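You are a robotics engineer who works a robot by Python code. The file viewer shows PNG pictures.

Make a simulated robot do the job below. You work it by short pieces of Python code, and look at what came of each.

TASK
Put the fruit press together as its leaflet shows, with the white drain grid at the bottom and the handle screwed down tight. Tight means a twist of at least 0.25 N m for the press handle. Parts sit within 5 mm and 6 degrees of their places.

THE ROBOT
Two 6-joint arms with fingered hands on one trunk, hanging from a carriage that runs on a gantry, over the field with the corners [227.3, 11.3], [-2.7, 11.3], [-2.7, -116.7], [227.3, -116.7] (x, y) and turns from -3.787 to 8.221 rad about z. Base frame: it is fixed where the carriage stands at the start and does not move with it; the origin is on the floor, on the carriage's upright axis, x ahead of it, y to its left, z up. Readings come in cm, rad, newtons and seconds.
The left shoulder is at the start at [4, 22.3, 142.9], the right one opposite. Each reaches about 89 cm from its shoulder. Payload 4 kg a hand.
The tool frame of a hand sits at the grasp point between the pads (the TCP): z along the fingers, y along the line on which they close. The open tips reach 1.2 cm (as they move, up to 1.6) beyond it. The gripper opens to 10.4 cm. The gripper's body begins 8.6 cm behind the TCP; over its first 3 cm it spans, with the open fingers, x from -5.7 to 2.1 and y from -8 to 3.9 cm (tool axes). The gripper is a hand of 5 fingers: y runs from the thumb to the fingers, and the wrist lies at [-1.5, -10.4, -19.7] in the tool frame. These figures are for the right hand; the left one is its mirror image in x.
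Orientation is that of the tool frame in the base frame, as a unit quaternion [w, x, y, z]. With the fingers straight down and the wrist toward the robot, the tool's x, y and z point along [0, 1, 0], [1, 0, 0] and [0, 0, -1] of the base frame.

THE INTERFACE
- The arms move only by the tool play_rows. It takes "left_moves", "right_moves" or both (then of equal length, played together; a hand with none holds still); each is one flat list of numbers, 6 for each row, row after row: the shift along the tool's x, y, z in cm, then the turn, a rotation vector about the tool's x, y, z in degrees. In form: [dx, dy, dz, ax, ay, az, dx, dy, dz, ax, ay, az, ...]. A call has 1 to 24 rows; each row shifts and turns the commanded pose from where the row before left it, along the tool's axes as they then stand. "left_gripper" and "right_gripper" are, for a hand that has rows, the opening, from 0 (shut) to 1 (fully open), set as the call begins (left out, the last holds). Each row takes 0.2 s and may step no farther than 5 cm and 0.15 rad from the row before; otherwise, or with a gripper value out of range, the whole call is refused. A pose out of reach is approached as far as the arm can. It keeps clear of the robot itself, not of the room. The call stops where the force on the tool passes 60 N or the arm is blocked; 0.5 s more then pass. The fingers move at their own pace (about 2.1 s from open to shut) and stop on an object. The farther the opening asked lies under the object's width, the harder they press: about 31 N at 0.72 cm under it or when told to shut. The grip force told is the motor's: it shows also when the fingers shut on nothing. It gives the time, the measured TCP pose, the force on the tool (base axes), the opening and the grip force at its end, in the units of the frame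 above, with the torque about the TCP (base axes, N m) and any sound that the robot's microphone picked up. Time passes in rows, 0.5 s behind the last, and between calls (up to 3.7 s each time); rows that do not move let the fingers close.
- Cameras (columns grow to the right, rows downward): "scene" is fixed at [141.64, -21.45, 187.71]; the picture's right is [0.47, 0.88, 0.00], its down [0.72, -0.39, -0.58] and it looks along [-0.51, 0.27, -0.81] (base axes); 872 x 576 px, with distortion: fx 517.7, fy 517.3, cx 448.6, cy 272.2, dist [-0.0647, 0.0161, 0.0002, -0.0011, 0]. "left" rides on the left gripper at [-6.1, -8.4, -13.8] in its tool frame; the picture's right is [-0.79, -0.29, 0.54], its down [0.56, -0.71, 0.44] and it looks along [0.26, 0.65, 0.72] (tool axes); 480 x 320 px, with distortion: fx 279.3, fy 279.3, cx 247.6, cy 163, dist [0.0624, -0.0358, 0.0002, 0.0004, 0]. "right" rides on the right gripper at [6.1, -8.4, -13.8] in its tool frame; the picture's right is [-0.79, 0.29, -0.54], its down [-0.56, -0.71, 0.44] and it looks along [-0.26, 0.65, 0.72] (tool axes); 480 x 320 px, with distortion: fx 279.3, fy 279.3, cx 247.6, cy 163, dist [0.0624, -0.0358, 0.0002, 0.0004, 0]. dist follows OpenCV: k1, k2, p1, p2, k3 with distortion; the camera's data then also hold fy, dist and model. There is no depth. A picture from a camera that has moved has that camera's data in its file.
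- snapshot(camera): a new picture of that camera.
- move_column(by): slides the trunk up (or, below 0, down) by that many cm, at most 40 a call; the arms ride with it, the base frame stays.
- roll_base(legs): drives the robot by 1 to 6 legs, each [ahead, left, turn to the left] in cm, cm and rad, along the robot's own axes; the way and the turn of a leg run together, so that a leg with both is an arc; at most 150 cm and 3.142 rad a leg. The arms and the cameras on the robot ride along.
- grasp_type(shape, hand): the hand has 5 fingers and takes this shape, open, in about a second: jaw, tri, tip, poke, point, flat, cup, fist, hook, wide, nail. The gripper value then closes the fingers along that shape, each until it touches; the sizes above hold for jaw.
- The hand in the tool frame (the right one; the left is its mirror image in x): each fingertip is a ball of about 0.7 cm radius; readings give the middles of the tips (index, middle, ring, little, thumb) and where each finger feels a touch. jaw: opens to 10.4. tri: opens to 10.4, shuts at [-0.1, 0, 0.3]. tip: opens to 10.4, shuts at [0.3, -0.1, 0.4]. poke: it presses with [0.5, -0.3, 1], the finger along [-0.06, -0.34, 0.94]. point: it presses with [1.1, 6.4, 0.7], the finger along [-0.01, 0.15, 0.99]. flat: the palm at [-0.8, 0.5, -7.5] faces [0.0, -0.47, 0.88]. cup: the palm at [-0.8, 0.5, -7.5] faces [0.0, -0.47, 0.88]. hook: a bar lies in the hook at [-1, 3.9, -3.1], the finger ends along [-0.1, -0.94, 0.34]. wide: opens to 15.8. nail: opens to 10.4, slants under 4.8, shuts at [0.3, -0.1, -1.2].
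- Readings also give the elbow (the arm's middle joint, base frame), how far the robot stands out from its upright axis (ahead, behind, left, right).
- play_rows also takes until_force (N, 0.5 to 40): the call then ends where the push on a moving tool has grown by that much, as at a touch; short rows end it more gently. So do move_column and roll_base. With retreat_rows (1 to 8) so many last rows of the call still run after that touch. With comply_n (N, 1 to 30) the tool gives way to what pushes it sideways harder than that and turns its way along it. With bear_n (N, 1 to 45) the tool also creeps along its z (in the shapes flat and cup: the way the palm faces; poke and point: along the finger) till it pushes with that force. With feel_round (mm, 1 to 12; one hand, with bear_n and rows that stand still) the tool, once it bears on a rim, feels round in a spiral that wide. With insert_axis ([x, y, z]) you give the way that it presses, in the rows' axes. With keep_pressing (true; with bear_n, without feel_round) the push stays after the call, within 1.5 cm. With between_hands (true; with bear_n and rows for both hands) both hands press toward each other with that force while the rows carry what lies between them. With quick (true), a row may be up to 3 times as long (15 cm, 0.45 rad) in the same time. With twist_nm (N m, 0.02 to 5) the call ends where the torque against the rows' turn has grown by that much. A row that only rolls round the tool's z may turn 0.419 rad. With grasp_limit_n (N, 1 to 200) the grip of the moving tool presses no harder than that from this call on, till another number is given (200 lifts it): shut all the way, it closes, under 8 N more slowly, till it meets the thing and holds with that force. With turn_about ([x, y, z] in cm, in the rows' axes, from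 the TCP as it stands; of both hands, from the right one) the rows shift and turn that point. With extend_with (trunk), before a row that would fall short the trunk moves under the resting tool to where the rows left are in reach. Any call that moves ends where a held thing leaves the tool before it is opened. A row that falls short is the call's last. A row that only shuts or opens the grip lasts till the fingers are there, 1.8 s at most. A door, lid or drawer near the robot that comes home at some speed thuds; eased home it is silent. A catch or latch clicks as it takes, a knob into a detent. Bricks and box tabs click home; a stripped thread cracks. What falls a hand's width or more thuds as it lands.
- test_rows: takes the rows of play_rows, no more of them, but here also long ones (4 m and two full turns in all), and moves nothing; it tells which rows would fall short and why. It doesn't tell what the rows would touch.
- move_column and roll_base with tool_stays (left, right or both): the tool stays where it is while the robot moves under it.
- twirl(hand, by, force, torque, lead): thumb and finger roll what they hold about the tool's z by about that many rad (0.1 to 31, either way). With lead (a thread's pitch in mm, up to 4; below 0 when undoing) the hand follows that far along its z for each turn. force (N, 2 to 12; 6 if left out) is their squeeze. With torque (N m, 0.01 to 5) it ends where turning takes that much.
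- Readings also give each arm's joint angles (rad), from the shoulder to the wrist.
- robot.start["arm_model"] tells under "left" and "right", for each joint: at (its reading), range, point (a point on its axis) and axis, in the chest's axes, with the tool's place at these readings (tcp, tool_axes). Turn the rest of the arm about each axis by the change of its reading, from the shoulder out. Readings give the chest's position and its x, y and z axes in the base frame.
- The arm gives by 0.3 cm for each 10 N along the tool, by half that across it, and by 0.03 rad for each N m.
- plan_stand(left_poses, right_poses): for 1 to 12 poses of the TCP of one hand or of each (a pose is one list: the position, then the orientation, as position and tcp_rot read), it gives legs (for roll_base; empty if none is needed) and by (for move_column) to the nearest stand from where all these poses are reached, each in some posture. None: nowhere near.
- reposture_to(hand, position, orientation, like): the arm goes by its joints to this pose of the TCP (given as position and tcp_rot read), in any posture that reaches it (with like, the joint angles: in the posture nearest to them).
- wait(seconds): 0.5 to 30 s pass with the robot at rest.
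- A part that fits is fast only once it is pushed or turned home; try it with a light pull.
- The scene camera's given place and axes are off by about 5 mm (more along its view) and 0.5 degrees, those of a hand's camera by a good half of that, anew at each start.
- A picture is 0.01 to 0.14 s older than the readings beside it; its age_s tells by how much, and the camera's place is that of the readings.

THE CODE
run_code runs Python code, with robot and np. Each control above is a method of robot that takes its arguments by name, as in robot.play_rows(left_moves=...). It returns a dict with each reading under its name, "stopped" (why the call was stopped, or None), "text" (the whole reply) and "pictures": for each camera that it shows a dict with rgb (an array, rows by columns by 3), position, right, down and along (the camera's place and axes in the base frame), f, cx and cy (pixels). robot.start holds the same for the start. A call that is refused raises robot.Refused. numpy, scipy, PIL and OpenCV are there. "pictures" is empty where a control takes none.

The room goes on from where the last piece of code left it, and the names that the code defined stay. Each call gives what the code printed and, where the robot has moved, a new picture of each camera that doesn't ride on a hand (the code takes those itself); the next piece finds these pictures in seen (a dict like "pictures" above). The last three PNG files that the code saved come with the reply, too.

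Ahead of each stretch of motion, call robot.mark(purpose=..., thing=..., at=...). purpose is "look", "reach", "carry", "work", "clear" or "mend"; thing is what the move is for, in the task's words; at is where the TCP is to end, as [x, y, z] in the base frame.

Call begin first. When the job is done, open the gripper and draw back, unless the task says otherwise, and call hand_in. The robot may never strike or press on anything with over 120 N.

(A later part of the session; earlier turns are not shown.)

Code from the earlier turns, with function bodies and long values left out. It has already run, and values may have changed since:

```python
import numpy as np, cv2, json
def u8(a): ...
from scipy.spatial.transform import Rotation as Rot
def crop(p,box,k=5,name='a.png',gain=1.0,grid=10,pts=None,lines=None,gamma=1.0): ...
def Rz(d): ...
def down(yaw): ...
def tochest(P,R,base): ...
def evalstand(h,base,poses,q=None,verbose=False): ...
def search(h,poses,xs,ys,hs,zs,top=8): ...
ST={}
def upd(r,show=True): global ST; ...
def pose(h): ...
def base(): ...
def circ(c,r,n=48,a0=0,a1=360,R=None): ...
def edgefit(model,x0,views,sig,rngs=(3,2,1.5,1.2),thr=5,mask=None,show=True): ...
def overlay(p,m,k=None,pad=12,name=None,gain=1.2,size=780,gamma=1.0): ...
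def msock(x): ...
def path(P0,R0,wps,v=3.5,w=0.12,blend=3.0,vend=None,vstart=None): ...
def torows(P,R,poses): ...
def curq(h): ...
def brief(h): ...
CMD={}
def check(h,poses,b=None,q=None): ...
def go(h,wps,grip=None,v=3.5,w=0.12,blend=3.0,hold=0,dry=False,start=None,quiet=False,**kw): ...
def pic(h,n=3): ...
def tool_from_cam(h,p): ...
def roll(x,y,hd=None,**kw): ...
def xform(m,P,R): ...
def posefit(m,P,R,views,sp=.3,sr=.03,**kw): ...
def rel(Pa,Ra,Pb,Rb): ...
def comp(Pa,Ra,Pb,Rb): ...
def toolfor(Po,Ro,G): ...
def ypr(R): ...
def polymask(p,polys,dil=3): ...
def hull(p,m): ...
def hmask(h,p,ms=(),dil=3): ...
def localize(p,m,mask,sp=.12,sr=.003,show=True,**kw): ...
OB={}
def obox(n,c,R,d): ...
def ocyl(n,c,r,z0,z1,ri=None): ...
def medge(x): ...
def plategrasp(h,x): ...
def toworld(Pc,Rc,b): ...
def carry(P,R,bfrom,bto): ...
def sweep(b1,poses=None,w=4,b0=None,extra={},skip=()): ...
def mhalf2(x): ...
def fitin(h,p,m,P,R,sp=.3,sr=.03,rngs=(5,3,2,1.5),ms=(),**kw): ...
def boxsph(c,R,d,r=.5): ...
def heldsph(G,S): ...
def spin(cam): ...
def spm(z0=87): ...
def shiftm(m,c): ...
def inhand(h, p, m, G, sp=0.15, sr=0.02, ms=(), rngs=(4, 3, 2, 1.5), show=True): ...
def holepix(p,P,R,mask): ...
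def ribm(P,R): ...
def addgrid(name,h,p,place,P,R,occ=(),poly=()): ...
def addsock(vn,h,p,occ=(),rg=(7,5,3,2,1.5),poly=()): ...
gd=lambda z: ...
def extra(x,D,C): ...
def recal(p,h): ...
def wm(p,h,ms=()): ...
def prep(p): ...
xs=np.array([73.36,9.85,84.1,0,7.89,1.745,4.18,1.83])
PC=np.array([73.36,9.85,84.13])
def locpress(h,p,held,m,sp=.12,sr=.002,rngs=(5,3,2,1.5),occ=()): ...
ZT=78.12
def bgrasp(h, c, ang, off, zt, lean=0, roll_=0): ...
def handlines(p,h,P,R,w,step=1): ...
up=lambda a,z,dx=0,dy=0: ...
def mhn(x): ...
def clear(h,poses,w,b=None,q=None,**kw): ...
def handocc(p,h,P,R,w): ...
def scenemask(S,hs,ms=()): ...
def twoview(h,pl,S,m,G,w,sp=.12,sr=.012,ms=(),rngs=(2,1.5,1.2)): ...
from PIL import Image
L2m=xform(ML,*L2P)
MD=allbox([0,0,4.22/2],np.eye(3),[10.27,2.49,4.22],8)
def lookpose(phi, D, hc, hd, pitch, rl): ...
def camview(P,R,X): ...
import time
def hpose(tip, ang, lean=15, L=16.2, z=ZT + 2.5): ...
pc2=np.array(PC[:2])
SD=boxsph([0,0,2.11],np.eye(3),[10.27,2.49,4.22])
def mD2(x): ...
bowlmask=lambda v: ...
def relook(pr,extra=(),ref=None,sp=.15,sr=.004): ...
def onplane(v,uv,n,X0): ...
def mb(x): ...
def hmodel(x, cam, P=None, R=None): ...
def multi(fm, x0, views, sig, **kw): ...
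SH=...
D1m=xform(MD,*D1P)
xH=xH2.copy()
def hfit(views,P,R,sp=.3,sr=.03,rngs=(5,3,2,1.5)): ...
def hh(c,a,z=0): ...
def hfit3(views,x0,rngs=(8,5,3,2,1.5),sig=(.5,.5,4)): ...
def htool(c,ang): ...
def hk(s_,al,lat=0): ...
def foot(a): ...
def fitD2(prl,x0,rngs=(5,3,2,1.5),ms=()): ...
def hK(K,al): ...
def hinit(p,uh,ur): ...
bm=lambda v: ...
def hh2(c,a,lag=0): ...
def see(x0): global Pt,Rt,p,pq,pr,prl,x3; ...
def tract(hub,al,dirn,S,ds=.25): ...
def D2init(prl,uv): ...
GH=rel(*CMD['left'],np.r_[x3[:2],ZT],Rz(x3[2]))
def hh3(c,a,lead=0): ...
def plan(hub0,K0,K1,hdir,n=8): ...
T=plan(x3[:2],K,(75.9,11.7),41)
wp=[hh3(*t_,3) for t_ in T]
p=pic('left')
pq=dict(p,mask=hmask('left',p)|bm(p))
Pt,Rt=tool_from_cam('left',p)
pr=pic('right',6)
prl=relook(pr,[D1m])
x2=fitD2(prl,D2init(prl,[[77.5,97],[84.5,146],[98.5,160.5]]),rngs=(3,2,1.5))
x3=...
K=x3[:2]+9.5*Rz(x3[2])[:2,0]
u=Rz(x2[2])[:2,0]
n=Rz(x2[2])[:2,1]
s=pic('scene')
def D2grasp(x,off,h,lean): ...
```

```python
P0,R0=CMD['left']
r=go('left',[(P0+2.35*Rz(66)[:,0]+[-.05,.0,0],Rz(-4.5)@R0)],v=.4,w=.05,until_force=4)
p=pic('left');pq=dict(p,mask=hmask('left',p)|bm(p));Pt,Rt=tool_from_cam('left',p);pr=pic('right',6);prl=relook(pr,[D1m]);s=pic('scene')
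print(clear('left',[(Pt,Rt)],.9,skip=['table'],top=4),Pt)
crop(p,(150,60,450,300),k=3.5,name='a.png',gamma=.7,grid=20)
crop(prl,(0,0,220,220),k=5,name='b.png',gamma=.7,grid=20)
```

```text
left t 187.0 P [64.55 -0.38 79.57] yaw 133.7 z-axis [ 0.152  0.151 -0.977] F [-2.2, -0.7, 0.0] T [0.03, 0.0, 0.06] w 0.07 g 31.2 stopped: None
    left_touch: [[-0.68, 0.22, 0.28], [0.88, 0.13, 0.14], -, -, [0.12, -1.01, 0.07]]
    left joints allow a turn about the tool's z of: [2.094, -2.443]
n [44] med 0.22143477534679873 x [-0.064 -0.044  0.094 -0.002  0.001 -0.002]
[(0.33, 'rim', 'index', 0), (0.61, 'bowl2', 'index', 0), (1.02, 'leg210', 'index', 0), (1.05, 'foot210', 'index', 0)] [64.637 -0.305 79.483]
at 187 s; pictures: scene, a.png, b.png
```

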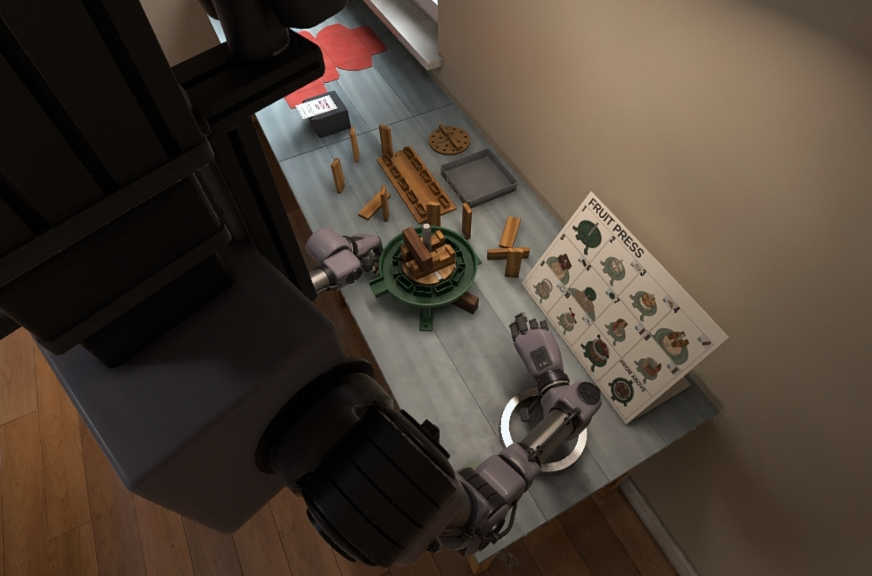

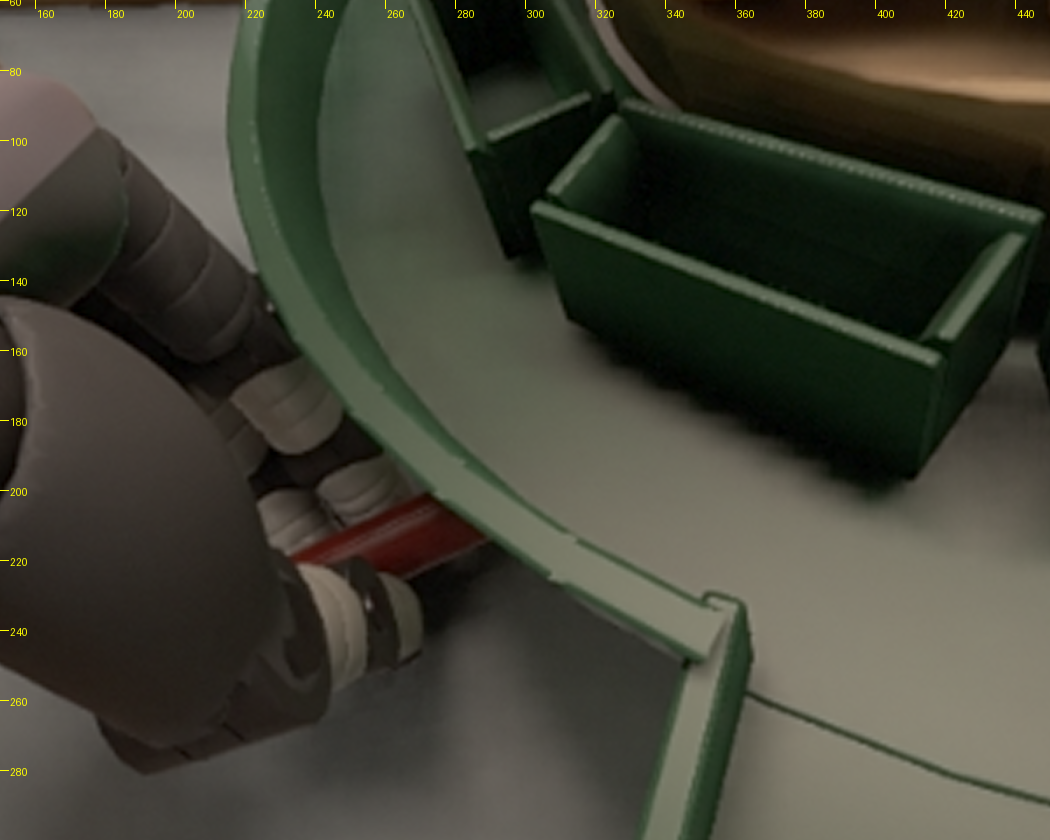

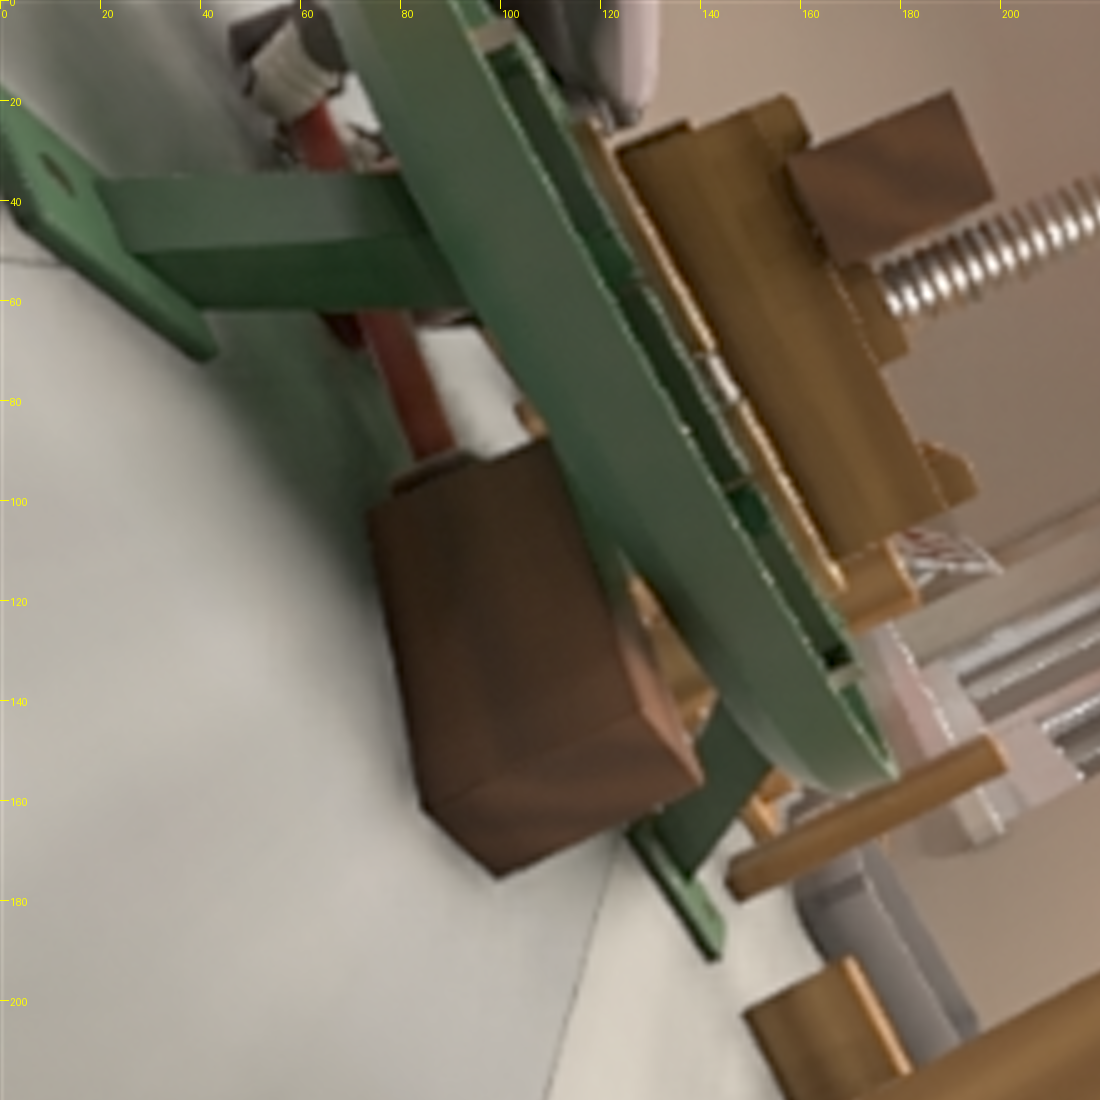

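```python
x0=D2init(prl,[[73.5,102],[84,161],[99.5,176]])
x2=fitD2(prl,x0,rngs=(3,2,1.5))
x2=edgefit(mD2,x2-[.4,0,0],[dict(prl,mask=bm(prl)),dict(s,mask=bm(s))],[1,1,10],rngs=(3,2,1.5))
u=Rz(x2[2])[:2,0];print('far end r',np.linalg.norm(x2[:2]+5.135*u-pc2))
crop(s,(430,270,500,330),k=12,name='a.png',gamma=.7,lines=[l for l,_ in mD2(x2)])
DB2=x2.copy();obox('DB2',(DB2[0],DB2[1],ZT+2.11),Rz(DB2[2]),(10.27,2.49,4.22))
# handle pose: knob against the block's end, rod through the grip
K=DB2[:2]-6.46*u;print(K,np.degrees(np.arctan2(*(K-Pt[:2]-.4*Rz(-46)[:2,0])[::-1])),np.linalg.norm(K-Pt[:2]))
for lean in(30,36):
  for h in(3.0,3.25):
    for rl in(-10,0,10):
        g=bgrasp('right',DB2[:2],DB2[2],3.8,ZT+h,lean,rl);c1=clear('right',[g],3.6,skip=['DB2'],top=1)
        G=rel(*g,np.r_[DB2[:2],ZT],Rz(DB2[2]));pl=toolfor(np.array([PC[0],12.47,90.3]),np.eye(3),G)
        tips=[(G[1].T@(np.array(t_)-G[0]))[[0,2]].round(2).tolist() for t_ in((.68,1.85,.39),(-1,1.85,.37),(0,-2.05,.27))]
        print(lean,h,rl,c1,clear('right',[pl],3.0,top=2),tips)
```

```text
n [54] med 0.23677381318918786 x [82.456 13.165 30.198]
n [54, 38] med 0.37061562481309085 x [82.363 13.19  30.537]
far end r 14.684547712298663
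[76.799  9.907] 41.46245247366723 15.881517805924808
30 3.0 -10 [(0.58, 'rim', 'index', 0)] [(-0.42, 'D1', 'thumb', 0), (0.96, 'L2', 'thumb', 0)] [[3.02, 3.32], [4.48, 2.51], [3.67, 2.41]]
30 3.0 0 [(0.86, 'rim', 'index', 0)] [(0.02, 'D1', 'thumb', 0), (0.86, 'L2', 'middle', 0)] [[3.02, 3.0], [4.48, 2.18], [3.67, 2.77]]
30 3.0 10 [(1.1, 'table', 'middle', 0)] [(0.38, 'D1', 'thumb', 0), (0.55, 'L2', 'middle', 0)] [[3.02, 2.68], [4.48, 1.87], [3.67, 3.13]]
30 3.25 -10 [(0.46, 'rim', 'index', 0)] [(-0.34, 'D1', 'thumb', 0), (1.21, 'L2', 'thumb', 0)] [[3.02, 3.57], [4.48, 2.76], [3.66, 2.66]]
30 3.25 0 [(0.74, 'rim', 'index', 0)] [(0.1, 'D1', 'thumb', 0), (1.09, 'L2', 'middle', 0)] [[3.02, 3.25], [4.48, 2.43], [3.67, 3.02]]
30 3.25 10 [(1.08, 'rim', 'index', 0)] [(0.45, 'D1', 'thumb', 0), (0.77, 'L2', 'middle', 0)] [[3.02, 2.93], [4.48, 2.12], [3.67, 3.38]]
36 3.0 -10 [(0.71, 'rim', 'index', 0)] [(-0.4, 'D1', 'thumb', 0), (0.98, 'L2', 'thumb', 0)] [[3.02, 3.4], [4.39, 2.45], [3.64, 2.43]]
36 3.0 0 [(1.05, 'rim', 'index', 0)] [(-0.0, 'D1', 'thumb', 0), (0.77, 'L2', 'middle', 0)] [[3.02, 3.08], [4.39, 2.11], [3.64, 2.78]]
36 3.0 10 [(1.04, 'table', 'middle', 0)] [(0.36, 'D1', 'thumb', 0), (0.45, 'L2', 'middle', 0)] [[3.02, 2.76], [4.39, 1.81], [3.64, 3.14]]
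36 3.25 -10 [(0.61, 'rim', 'index', 0)] [(-0.37, 'D1', 'thumb', 0), (1.23, 'L2', 'thumb', 0)] [[3.02, 3.65], [4.39, 2.7], [3.64, 2.68]]
36 3.25 0 [(0.94, 'rim', 'index', 0)] [(0.06, 'D1', 'thumb', 0), (1.0, 'L2', 'middle', 0)] [[3.02, 3.33], [4.39, 2.36], [3.64, 3.03]]
36 3.25 10 [(1.29, 'table', 'middle', 0)] [(0.42, 'D1', 'thumb', 0), (0.67, 'L2', 'middle', 0)] [[3.02, 3.01], [4.39, 2.06], [3.64, 3.39]]
at 187 s; pictures: a.png
```

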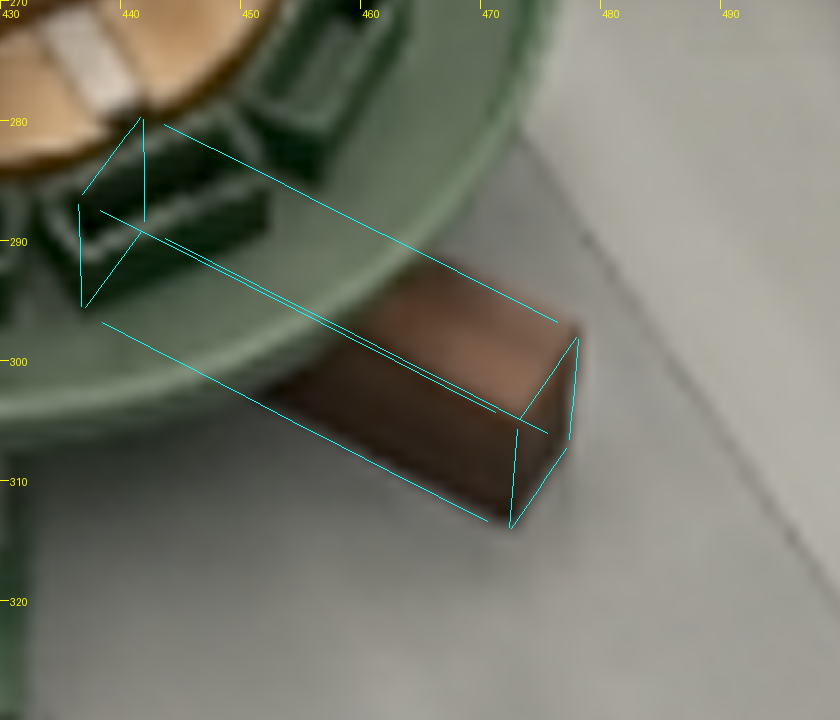

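```python
al0=42.5;hub0=K-9.5*Rz(al0)[:2,0]
P0,R0=CMD['left'];GH=rel(P0,R0,np.r_[hub0,ZT],Rz(al0))
g0=hub0-6.55*Rz(al0)[:2,0]
def trail(g0,hub0,pts,ds=.1):
    pp=[P[:2] for P,_ in path(np.r_[g0,0],np.eye(3),[(np.r_[q,0],np.eye(3)) for q in pts],v=ds,blend=2.5)]
    hub=hub0.copy();o=[]
    for g in pp:
        d=hub-g;d/=np.linalg.norm(d);hub=g+6.55*d;o.append((hub.copy(),np.degrees(np.arctan2(d[1],d[0]))))
    return o
T=trail(g0,hub0,[(59,-6.3),(55,-7.6),(48.5,-7.0)]);print(T[-1],T[-1][0]+9.5*Rz(T[-1][1])[:2,0])
wpH=[hh(*t_) for t_ in T[10::10]+[T[-1]]]
print(clear('left',wpH,1.0,skip=['table','DB2'],extra=heldsph(GH,SH),top=5),check('left',wpH))
gD2=bgrasp('right',DB2[:2],DB2[2],3.7,ZT+3.3,26,8);GD2=rel(*gD2,np.r_[DB2[:2],ZT],Rz(DB2[2]));plD2=toolfor(np.array([PC[0],12.47,90.3]),np.eye(3),GD2)
u3=Rz(DB2[2])[:,0];out=(gD2[0]+8.5*u3,gD2[1])
print(clear('right',[gD2],3.6,skip=['DB2']),clear('right',[plD2],3.0),clear('right',[out,up(out,8),up(out,18)],2.5,skip=['DB2'],extra=heldsph(GD2,SD)))
seqR=[gD2,out,up(out,15),up(plD2,5,3,1),plD2]
t=time.time();print(search('right',seqR,range(40,111,10),range(-42,-17,8),[90,105,120,135,150],[143],top=14),time.time()-t)
```

```text
(array([54.971, -5.985]), np.float64(8.918168510203978)) [64.356 -4.512]
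[(1.06, 'foot210', 'held', 2), (1.08, 'bowl', 'held', 4), (1.35, 'leg210', 'held', 0), (1.41, 'rim', 'index', 0), (1.58, 'bowl2', 'held', 4)] (True, (np.float64(0.56), np.float64(0.17), array([ 0.191,  0.594,  0.895,  1.298, -0.814, -0.835])))
[(0.74, 'rim', 'index', 0), (0.86, 'bowl2', 'index', 0), (1.28, 'bowl', 'index', 0), (1.53, 'table', 'middle', 0)] [(0.41, 'D1', 'thumb', 0), (0.9, 'L2', 'middle', 0), (1.96, 'spindle', 'thumb', 0), (4.06, 'L1', 'index', 0)] [(0.0, 'table', 'held', 0), (0.96, 'rim', 'held', 1), (1.98, 'bowl2', 'held', 0), (2.21, 'bowl', 'held', 0)]
[(np.float64(0.48), 90, -42, 135, 143), (np.float64(0.43), 80, -42, 120, 143), (np.float64(0.41), 110, -42, 150, 143), (np.float64(0.39), 70, -42, 120, 143), (np.float64(0.37), 60, -34, 105, 143), (np.float64(0.34), 60, -26, 90, 143), (np.float64(0.32), 70, -34, 105, 143), (np.float64(0.27), 100, -42, 135, 143), (np.float64(0.27), 80, -34, 120, 143), (np.float64(0.26), 90, -34, 135, 143), (np.float64(0.23), 50, -18, 90, 143), (np.float64(0.22), 110, -34, 150, 143), (np.float64(0.21), 60, -26, 105, 143), (np.float64(0.2), 70, -26, 105, 143)] 6.6047892570495605
at 187 s; pictures: none, as the robot has not moved
```

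```python
t=time.time();res=[]
dc=np.array([121.6,-3.8,ZT+1.9]);sp_=np.r_[pc2,96.4]
for x in(60,68,76,84,92):
  for y in(-56,-49,-42,-35):
    for hd in(100,110,120,130,140):
        B=(x,y,hd,143)
        a=evalstand('right',B,seqR)[0]
        if a<.25:continue
        b=max((evalstand('right',B,[(dc+[0,0,15],down(yw)),(dc,down(yw))])[0],yw) for yw in(hd-90,hd-60,hd-30,hd))
        c=max((evalstand('right',B,[(sp_+[0,0,7],down(yw)),(sp_,down(yw))])[0],yw) for yw in(hd-40,hd,hd+30))
        res.append((round(min(a,b[0],c[0]),2),round(a,2),np.round(b,2).tolist(),np.round(c,2).tolist(),B))
res.sort(reverse=True);[print(r_) for r_ in res[:14]];print(time.time()-t)
```

```text
(np.float64(0.09), np.float64(0.33), [0.09, 20.0], [0.14, 140.0], (76, -42, 110, 143))
(np.float64(0.08), np.float64(0.34), [0.08, 40.0], [0.45, 160.0], (92, -49, 130, 143))
(np.float64(0.04), np.float64(0.33), [0.04, 40.0], [0.3, 160.0], (92, -42, 130, 143))
(-1, np.float64(0.5), [-1, 120], [0.4, 150.0], (76, -42, 120, 143))
(-1, np.float64(0.47), [-1, 130], [0.41, 160.0], (84, -42, 130, 143))
(-1, np.float64(0.44), [-1, 140], [0.58, 140.0], (92, -49, 140, 143))
(-1, np.float64(0.43), [-1, 140], [0.46, 170.0], (92, -42, 140, 143))
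(-1, np.float64(0.38), [-1, 110], [0.15, 140.0], (60, -35, 110, 143))
(-1, np.float64(0.37), [-1, 110], [0.23, 140.0], (68, -35, 110, 143))
(-1, np.float64(0.32), [-1, 120], [0.3, 150.0], (68, -42, 120, 143))
(-1, np.float64(0.32), [-1, 120], [0.22, 150.0], (76, -35, 120, 143))
(-1, np.float64(0.32), [-1, 120], [0.2, 150.0], (84, -42, 120, 143))
(-1, np.float64(0.31), [-1, 130], [0.25, 160.0], (84, -35, 130, 143))
(-1, np.float64(0.3), [-1, 100], [-1, 130], (68, -35, 100, 143))
5.212353944778442
at 187 s; pictures: none, as the robot has not moved
```

```python
B4=(90,-43,134,143.);b0=base()
preD=(gD2[0]+5*u3+[0,0,12],gD2[1]);print(evalstand('right',B4,[preD]+seqR)[0])
Rw=toworld(*tochest(*preD,B4),b0);print(Rw[0])
CMD['right']=None;Pr,Rr=pose('right')
wr=[(Pr+[8,-1,7],Rot.from_matrix([Rr,Rw[1]]).mean(weights=[.75,.25]).as_matrix()),Rw]
pl_=path(*CMD['left'],wpH,v=1.3,w=.06,blend=.3);pr_=path(Pr,Rr,wr,v=3,w=.11);print(len(pl_),len(pr_))
n=max(len(pl_),len(pr_));pl_+=[pl_[-1]]*(n-len(pl_));pr_+=[pr_[-1]]*(n-len(pr_))
print(check('left',pl_),check('right',pr_),clear('right',pr_,3.6,b=b0,q=curq('right')))
def play2(pl_,pr_,gl=None,gr=None,**kw):
    st={h:CMD.get(h) or pose(h) for h in('left','right')};n=max(len(pl_),len(pr_));ps={'left':pl_+[pl_[-1]]*(n-len(pl_)),'right':pr_+[pr_[-1]]*(n-len(pr_))}
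    for h in ps:
        ok,info=check(h,ps[h])
        if not ok:raise Exception('not reachable '+h)
    for i in range(0,n,24):
        a={h+'_moves':torows(*st[h],ps[h][i:i+24]) for h in ps}
        if i==0:
            if gl is not None:a['left_gripper']=float(gl)
            if gr is not None:a['right_gripper']=float(gr)
        r=upd(robot.play_rows(**a,**kw),False);st={h:ps[h][min(i+23,n-1)] for h in ps}
        if r['stopped']:break
    for h in ps:CMD[h]=None if r['stopped'] else st[h]
    brief('left');brief('right');return r
sweep(B4,{'right':Rw,'left':up(wpH[-1],20)},w=3.6)
```

```text
0.4796857724110203
[136.529  22.455  93.45 ]
18 19
(True, (np.float64(0.55), np.float64(0.17), array([ 0.191,  0.594,  0.895,  1.298, -0.814, -0.835]))) (True, (np.float64(0.51), np.float64(0.23), array([-0.183,  0.727,  1.737,  0.924, -0.889,  0.447]))) [(5.86, 'hoop', 'cam', 0), (7.89, 'table', 'cam', 0), (9.36, 'disc', 'cam', 0), (11.7, 'leaflet', 'middle', 14)]
sweep left [(15.01, 's7', 'index', 0), (15.76, 's6', 'middle', 0), (20.1, 'rim', 'index', 0)]
sweep right [(8.06, 'rim', 'index', 0), (8.98, 'leaflet', 'middle', 0), (9.74, 'bowl2', 'index', 0)]
at 187 s; pictures: none, as the robot has not moved
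```

```python
robot.mark(purpose='carry',thing='press handle (back out from under the press, onto the bench)',at=list(np.round(wpH[-1][0],1)))
r=play2(pl_,pr_,gr=.38)
p=pic('left');pq=dict(p,mask=hmask('left',p));s=pic('scene')
x3=hfit3([pq],[*T[-1][0],T[-1][1]],rngs=(14,8,5,3,2,1.5),sig=(.7,.7,6));print(x3)
overlay(p,hmodel(np.r_[x3,xH[3:]],p['position']),name='a.png',gain=1.8,size=800)
```

```text
left t 191.2 P [48.45 -6.33 79.48] yaw 99.9 z-axis [ 0.204  0.04  -0.978] F [0.4, 0.0, 1.0] T [0.03, 0.0, 0.06] w 0.1 g 30.7 stopped: None
    left_touch: [[-0.59, 0.24, 0.28], [0.91, 0.1, 0.17], -, -, [0.01, -1.0, 0.05]]
    left joints allow a turn about the tool's z of: [0.175, -2.269]
    right joints allow a turn about the tool's z of: [1.745, -1.745]
right t 191.2 P [136.71  22.54  93.45] yaw 94.6 z-axis [-0.426 -0.164 -0.89 ] F [-0.3, 0.8, -0.2] T [0.0, 0.0, -0.04] w 3.72 g 0.2 stopped: None
    left_touch: [[-0.59, 0.24, 0.28], [0.91, 0.1, 0.17], -, -, [0.01, -1.0, 0.05]]
    left joints allow a turn about the tool's z of: [0.175, -2.269]
    right joints allow a turn about the tool's z of: [1.745, -1.745]
n [66] med 0.20846398214299203 x [54.917 -5.378  8.512]
[54.917 -5.378  8.512]
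at 191 s; pictures: scene, a.png
```

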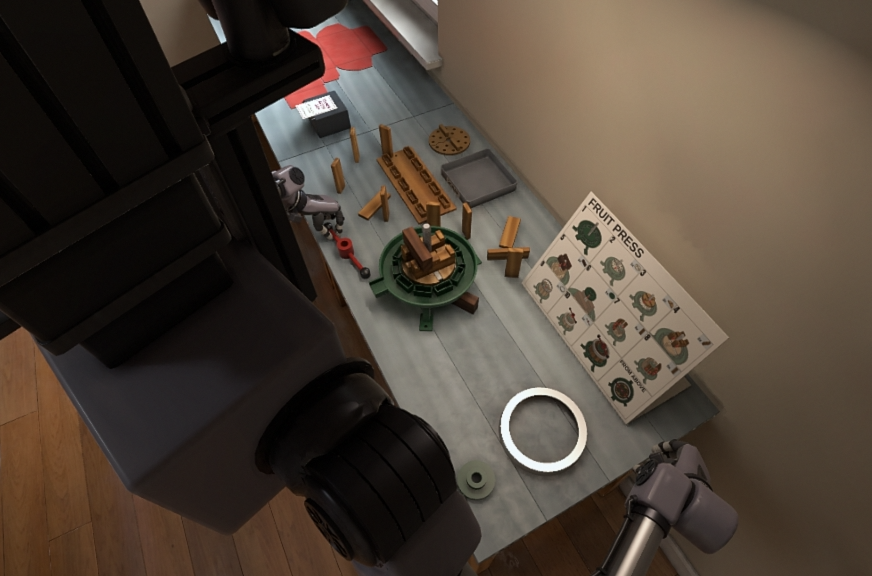

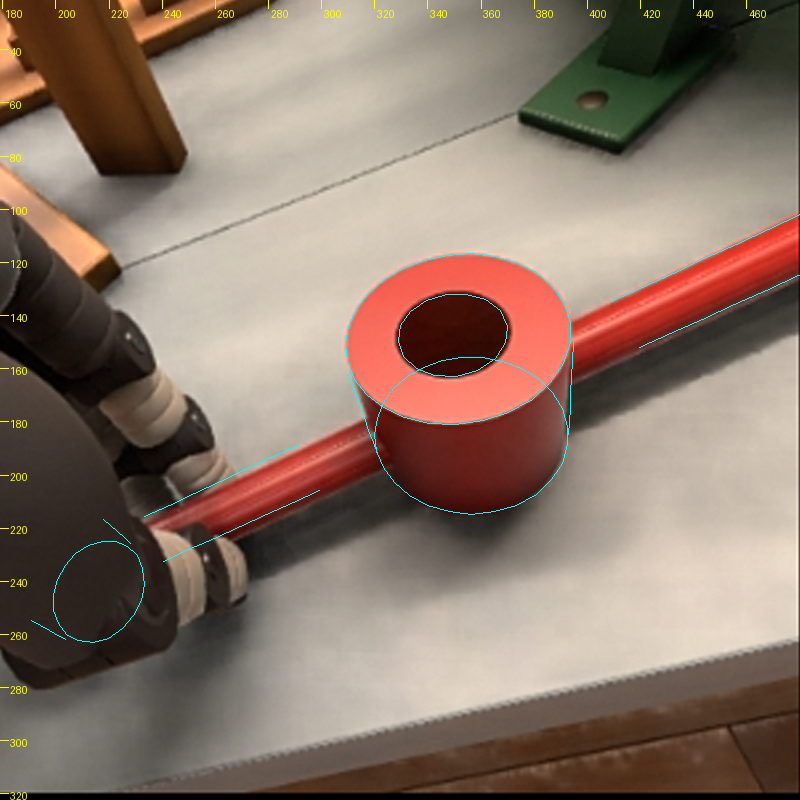

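```python
HP=x3.copy();obox('handle',(HP[0],HP[1],ZT+1.35),Rz(HP[2]),(21.7,2.7,2.7));ocyl('hub',HP[:2],2.06,ZT,ZT+3.85)
P0,R0=CMD['left'];b0=base()
pk_=toworld(np.array([50,42,-36.]),down(0),b0);print(pk_[0])
robot.mark(purpose='clear',thing='press handle',at=list(np.round(pk_[0],1)))
r=go('left',[(P0+[0,0,.1],R0)],grip=.3,hold=2,quiet=True)
wp=[(P0+[.3,0,5],R0),pk_]
ps=go('left',wp,dry=True,blend=2);print(clear('left',ps,3.1,skip=['table']))
if ST['left_width']>1.2:
    r=go('left',wp,blend=2)
    sweep(B4,w=3.7)
    robot.mark(purpose='reach',thing='second dark block',at=list(np.round(gD2[0],1)))
    r=roll(*B4[:3])
    p=pic('right');s=pic('scene')
    Image.fromarray(u8(p['rgb'])).resize((1440,960),Image.BICUBIC).save('a.png')
```

```text
[ 54.818   2.05  107.03 ]
rows 11 ok True (np.float64(0.54), np.float64(0.2), array([ 0.09 ,  0.643,  1.969,  0.549, -1.346,  0.241]))
[(0.11, 'handle', 'middle', 0), (3.28, 'hub', 'index', 0), (6.05, 'f2', 'middle', 0), (8.31, 's7', 'index', 3)]
left t 195.5 P [ 54.67   1.93 107.05] yaw 108.3 z-axis [ 0.002  0.002 -1.   ] F [-0.5, 0.8, 0.0] T [0.03, 0.03, 0.0] w 3.41 g 0.1 stopped: None
    left joints allow a turn about the tool's z of: [1.571, -1.745]
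sweep left [(17.49, 'D1', 'index', 0), (17.84, 's7', 'middle', 0), (19.07, 'spindle', 'index', 0)]
sweep right [(8.06, 'rim', 'index', 0), (8.87, 'leaflet', 'middle', 0), (9.72, 'bowl2', 'index', 0)]
base [ 90.21 -42.79 133.64 142.95] None []
at 197 s; pictures: scene, a.png
```

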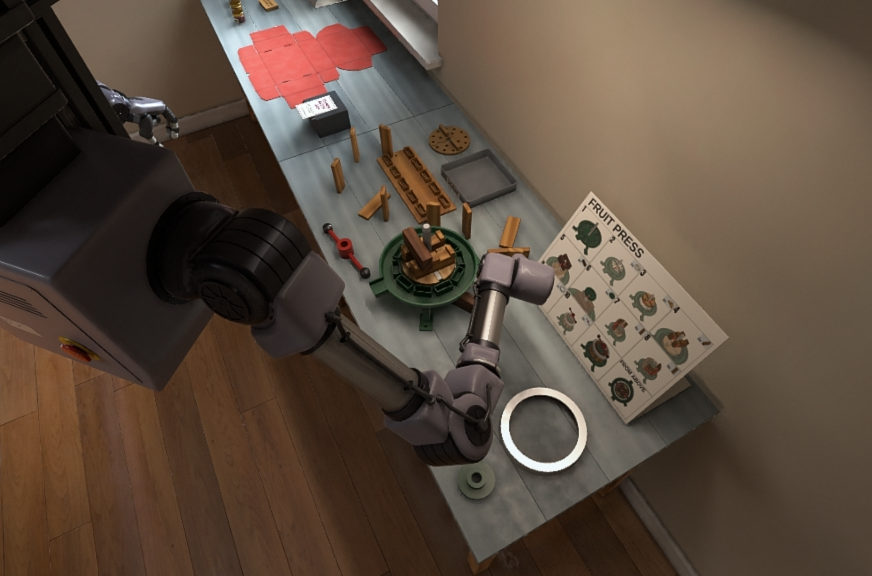

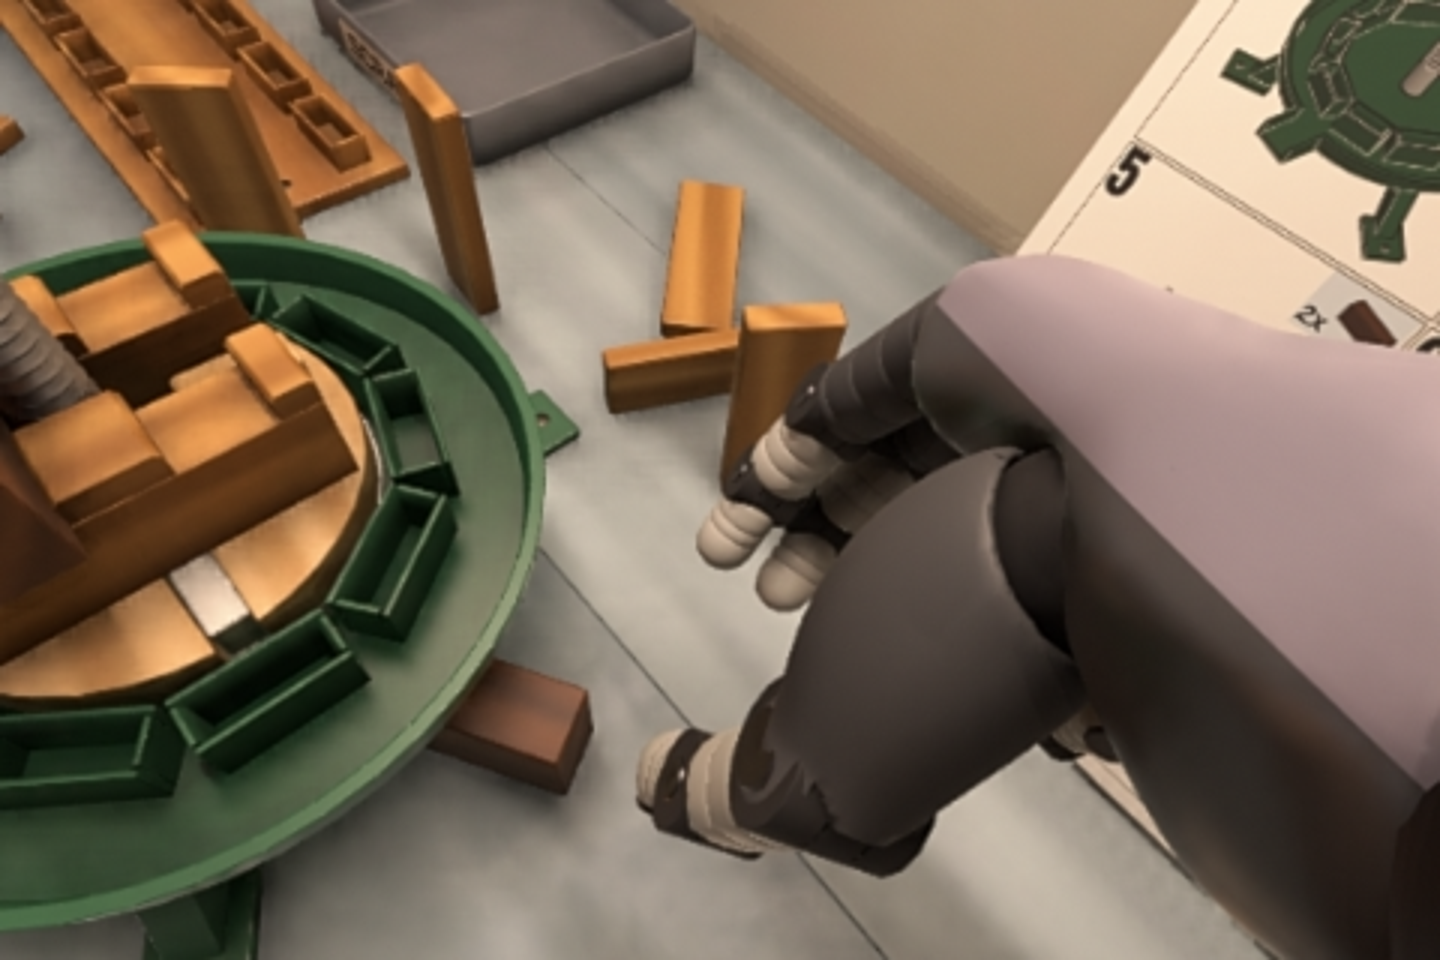

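```python
q=localize(p,msock(xs)+L2m+[(circ(np.r_[pc2,86.2],11.9,60),None)],hmask('right',p,[D1m]),sp=.15,sr=.003,rngs=(5,3,2,1.5))
x2=edgefit(mD2,DB2,[dict(q,mask=bm(q)|hmask('right',q)),dict(prl,mask=bm(prl))],[.5,.5,4],rngs=(4,3,2,1.5));print(x2)
pBack=q
crop(q,(120,190,230,290),k=8,name='a.png',gamma=.8,lines=[l for l,_ in mD2(x2)])
DB2=x2.copy();obox('DB2',(DB2[0],DB2[1],ZT+2.11),Rz(DB2[2]),(10.27,2.49,4.22));u3=Rz(DB2[2])[:,0]
gD2=bgrasp('right',DB2[:2],DB2[2],3.7,ZT+3.3,26,8);gD2=(gD2[0]+gD2[1][:,1]*.1,gD2[1])
CMD.clear();wp=[(gD2[0]+2.2*u3+[0,0,3.5],gD2[1]),gD2]
ps=go('right',wp,dry=True,v=2.5,blend=1);print(clear('right',ps,3.8,b=base(),q=curq('right')))
```

```text
n [213] med 0.32844865557138936 x [ 0.026  0.291  0.02  -0.006 -0.002  0.003]
n [39, 56] med 0.38176562711709566 x [82.33  13.213 30.926]
[82.33  13.213 30.926]
rows 7 ok True (np.float64(0.79), np.float64(0.3), array([-0.01 ,  0.388,  1.362,  0.788, -0.81 ,  0.133]))
[(0.57, 'DB2', 'middle', 6), (0.75, 'rim', 'index', 6), (0.87, 'bowl2', 'index', 6), (1.29, 'bowl', 'index', 6)]
at 197 s; pictures: a.png
```

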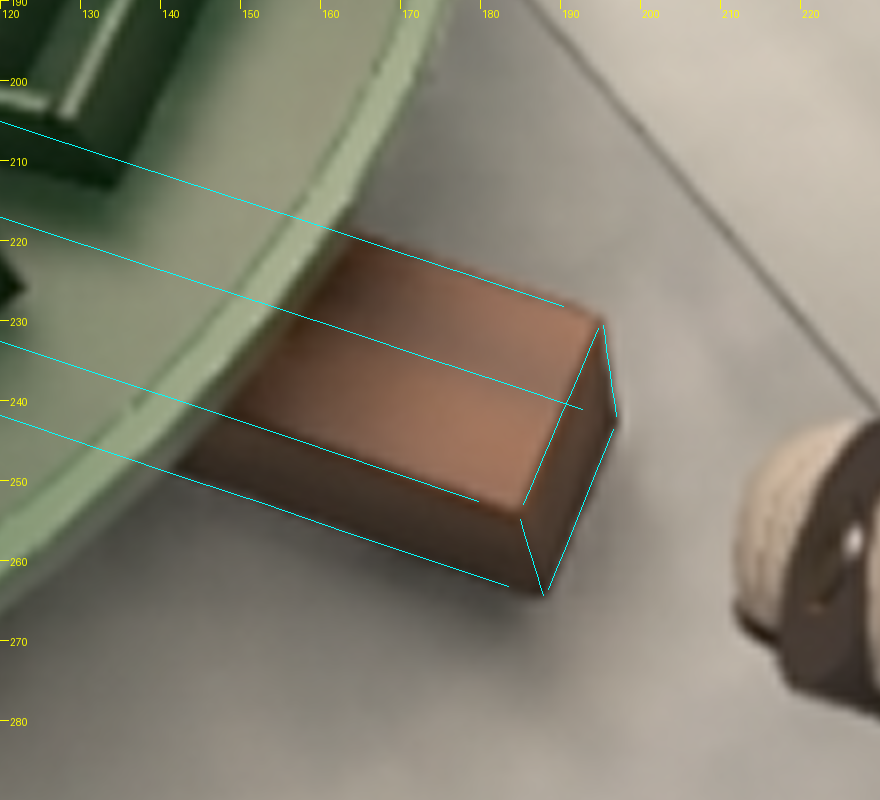

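```python
Pt,Rt=tool_from_cam('right',q);print(Pt,pose('right')[0]);CMD['right']=(Pt,Rt)
r=go('right',wp,v=2.5,blend=1,grip=.41)
p=pic('right')
q=localize(p,msock(xs)+[(circ(np.r_[pc2,86.2],11.9,60),None)],hmask('right',p,[D1m,L2m]),sp=.15,sr=.003,rngs=(6,3,2,1.5))
Pt,Rt=tool_from_cam('right',q);print(Pt,gD2[0])
G=rel(Pt,Rt,np.r_[DB2[:2],ZT],Rz(DB2[2]));print([(G[1].T@(np.array(t_)-G[0])).round(2).tolist() for t_ in np.array(ST['right_fingertips'])[[0,1,4]]])
crop(q,(80,100,330,320),k=4,name='a.png',gamma=.8,lines=[l for l,_ in mD2(DB2)])
```

```text
[90.774 17.74  93.373] [90.66 17.89 93.44]
right t 200.0 P [85.47 15.46 81.42] yaw 121.2 z-axis [-0.312 -0.342 -0.886] F [0.0, 1.1, -0.1] T [0.01, -0.01, -0.01] w 4.13 g 0.0 stopped: None
    right joints allow a turn about the tool's z of: [2.094, -0.873]
n [116] med 0.4397787456623761 x [-0.383 -0.04   0.202  0.004 -0.01   0.003]
[85.561 15.286 81.318] [85.453 15.2   81.406]
[[2.85, 3.02, 2.89], [4.57, 2.8, 2.01], [3.75, -2.75, 3.37]]
at 200 s; pictures: scene, a.png
```

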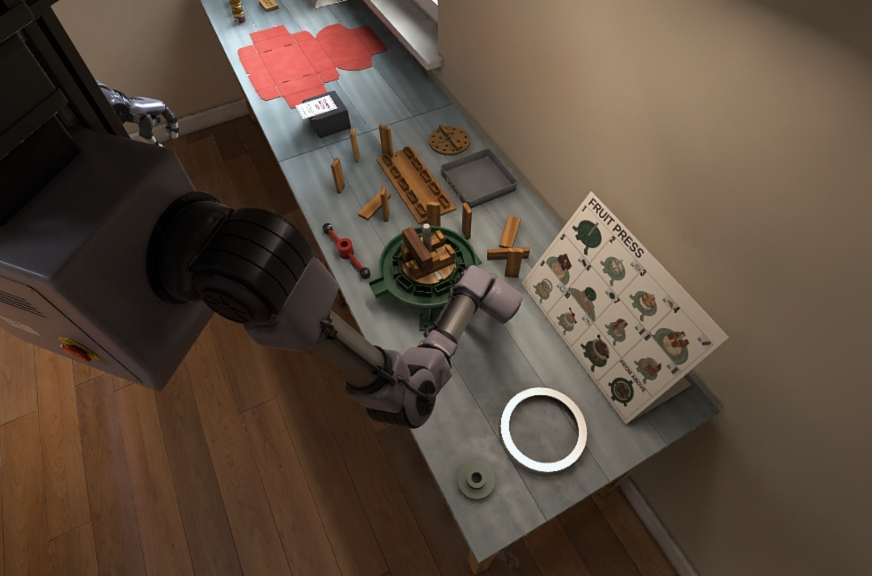

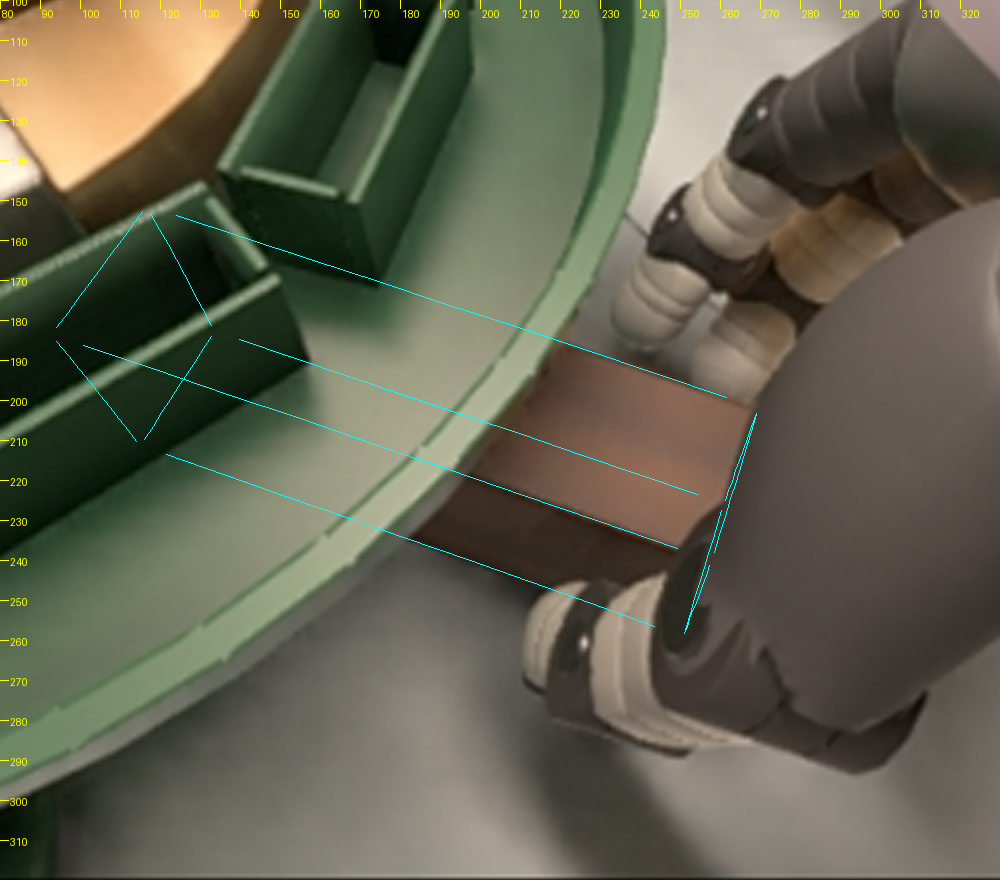

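```python
P0,R0=CMD['right'];g=(P0-.15*u3+[0,0,.05],R0)
r=go('right',[g],grip=0,hold=4)
p=pic('right')
q=localize(p,msock(xs)+[(circ(np.r_[pc2,86.2],11.9,60),None)],hmask('right',p,[D1m,L2m]),sp=.15,sr=.003,rngs=(6,3,2,1.5))
Pt,Rt=tool_from_cam('right',q)
Pd,Rd=posefit(MD,np.r_[DB2[:2],ZT],Rz(DB2[2]),[dict(q,mask=bm(q)|hmask('right',q))],.15,.02,rngs=(5,3,2));print(Pd,ypr(Rd))
GD2=rel(Pt,Rt,Pd,Rd)
crop(q,(80,100,330,320),k=4,name='a.png',gamma=.8,lines=[l for l,_ in xform(MD,Pd,Rd)])
```

```text
right t 201.4 P [85.21 15.27 81.62] yaw 121.1 z-axis [-0.314 -0.337 -0.888] F [0.0, -0.9, 0.4] T [0.0, -0.01, -0.02] w 1.9 g 31.4 stopped: None
    left_mean force: [-0.16, -0.26, 0.02]
    right_mean force: [-0.2, -0.09, 0.13]
    right_touch: [[0.73, 0.98, 0.36], [-0.99, 1.13, 0.39], -, -, [-0.02, -1.5, 0.2]]
    right joints allow a turn about the tool's z of: [2.094, -0.873]
n [113] med 0.3556720642329555 x [-0.321  0.02   0.329  0.009 -0.016  0.002]
n [3] med 0.0687720404557227 x [ 0.04  -0.072 -0.005 -0.082 -0.007  0.001]
[82.37  13.141 78.115] [30.891  2.084 -4.244]
at 201 s; pictures: scene, a.png
```

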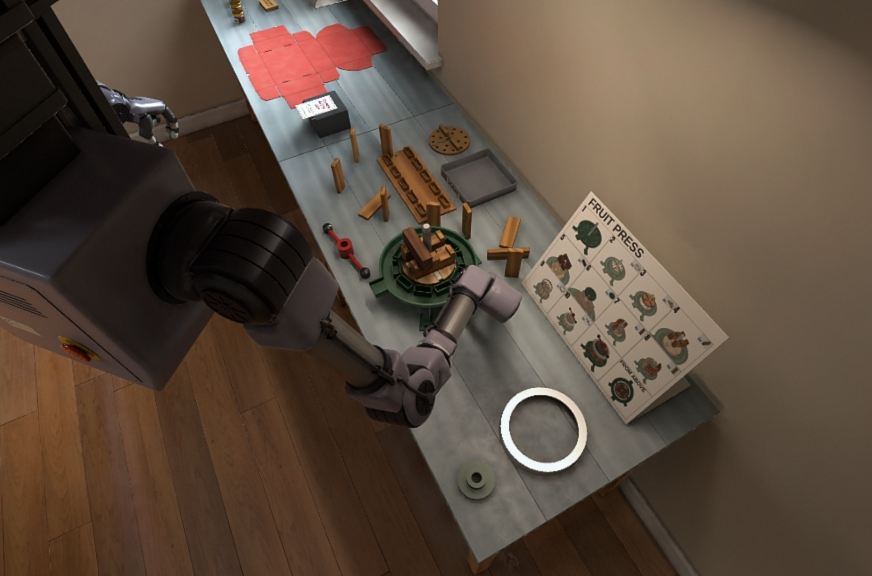

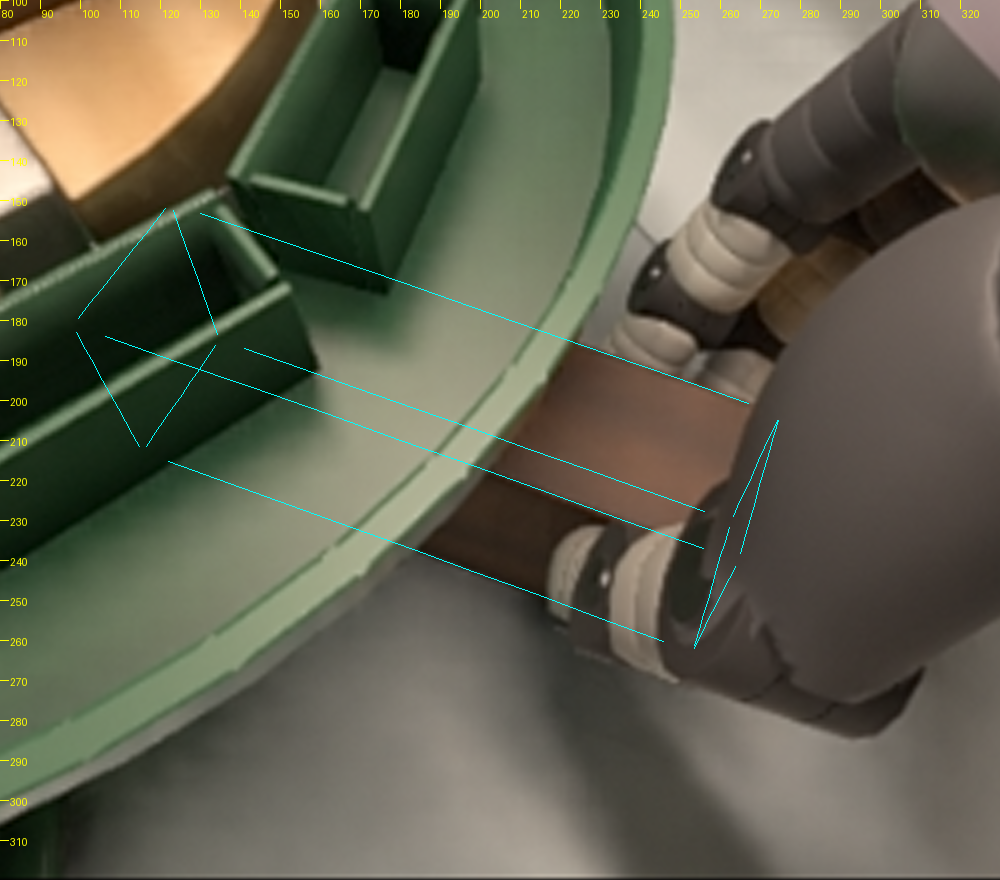

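```python
GD2=rel(Pt,Rt,np.r_[DB2[:2],ZT],Rz(DB2[2]));OB.pop('DB2')
CMD['right']=(Pt,Rt)
mid=toolfor(np.array([81.5,14.5,96.]),Rz(12),GD2)
wp=[(Pt+.5*u3+[0,0,.25],Rt),(Pt+9.6*u3+[0,0,.3],Rt),(Pt+9.8*u3+[0,0,11],Rz(-5)@Rt),mid]
ps=path(Pt,Rt,wp[:2],v=1.6,blend=.3)+path(*wp[1],wp[2:],v=3,blend=2)
print(len(ps),check('right',ps),clear('right',ps[1:],2.5,extra=heldsph(GD2,SD),b=base(),q=curq('right'),top=5))
def play1(h,ps,grip=None,**kw):
    P,R=CMD.get(h) or pose(h);ok,info=check(h,ps)
    if not ok:raise Exception('not reachable')
    for i in range(0,len(ps),24):
        a={h+'_moves':torows(P,R,ps[i:i+24])}
        if grip is not None and i==0:a[h+'_gripper']=float(grip)
        r=upd(robot.play_rows(**a,**kw),False);P,R=ps[min(i+23,len(ps)-1)]
        if r['stopped']:break
    CMD[h]=None if r['stopped'] else (P,R);brief(h);return r
robot.mark(purpose='carry',thing='second dark block',at=[77.1,12.5,93.6])
r=play1('right',ps)
p=pic('right');s=pic('scene')
G=inhand('right',p,MD,GD2,sp=.15,sr=.04,rngs=(8,5,3,2));print(G,GD2)
Pt,Rt=tool_from_cam('right',p);Po,Ro=comp(Pt,Rt,*G);print(Po,ypr(Ro))
overlay(p,xform(MD,Po,Ro),name='a.png',gain=1.3,size=900)
```

```text
18 (True, (np.float64(0.52), np.float64(0.23), array([-0.177,  0.553,  1.994,  0.465, -1.097,  0.973]))) [(0.26, 'table', 'held', 0), (0.49, 'bowl', 'held', 2), (0.98, 'bowl2', 'held', 3), (1.39, 'sockets', 'held', 1), (1.43, 'plates', 'held', 0)]
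right t 205.4 P [84.56 15.12 99.51] yaw 102.0 z-axis [-0.405 -0.208 -0.89 ] F [-0.4, 0.1, 0.1] T [-0.01, -0.03, -0.01] w 1.69 g 31.3 stopped: None
    right_touch: [[0.73, 1.08, 0.41], [-1.01, 1.13, 0.31], -, -, [0.11, -1.47, 0.12]]
    right joints allow a turn about the tool's z of: [1.222, -2.618]
n [33] med 0.2335974212258071 x [ 0.038 -0.01   0.186 -0.071 -0.019 -0.041]
(array([1.826, 0.123, 4.274]), array([[-0.887, -0.01 ,  0.461],
       [-0.046,  0.997, -0.068],
       [-0.459, -0.082, -0.885]])) (array([1.786, 0.256, 4.446]), array([[-0.888,  0.059,  0.455],
       [-0.007,  0.99 , -0.142],
       [-0.459, -0.129, -0.879]]))
[81.314 14.173 96.426] [ 9.58  -1.714 -3.798]
at 205 s; pictures: scene, a.png
```

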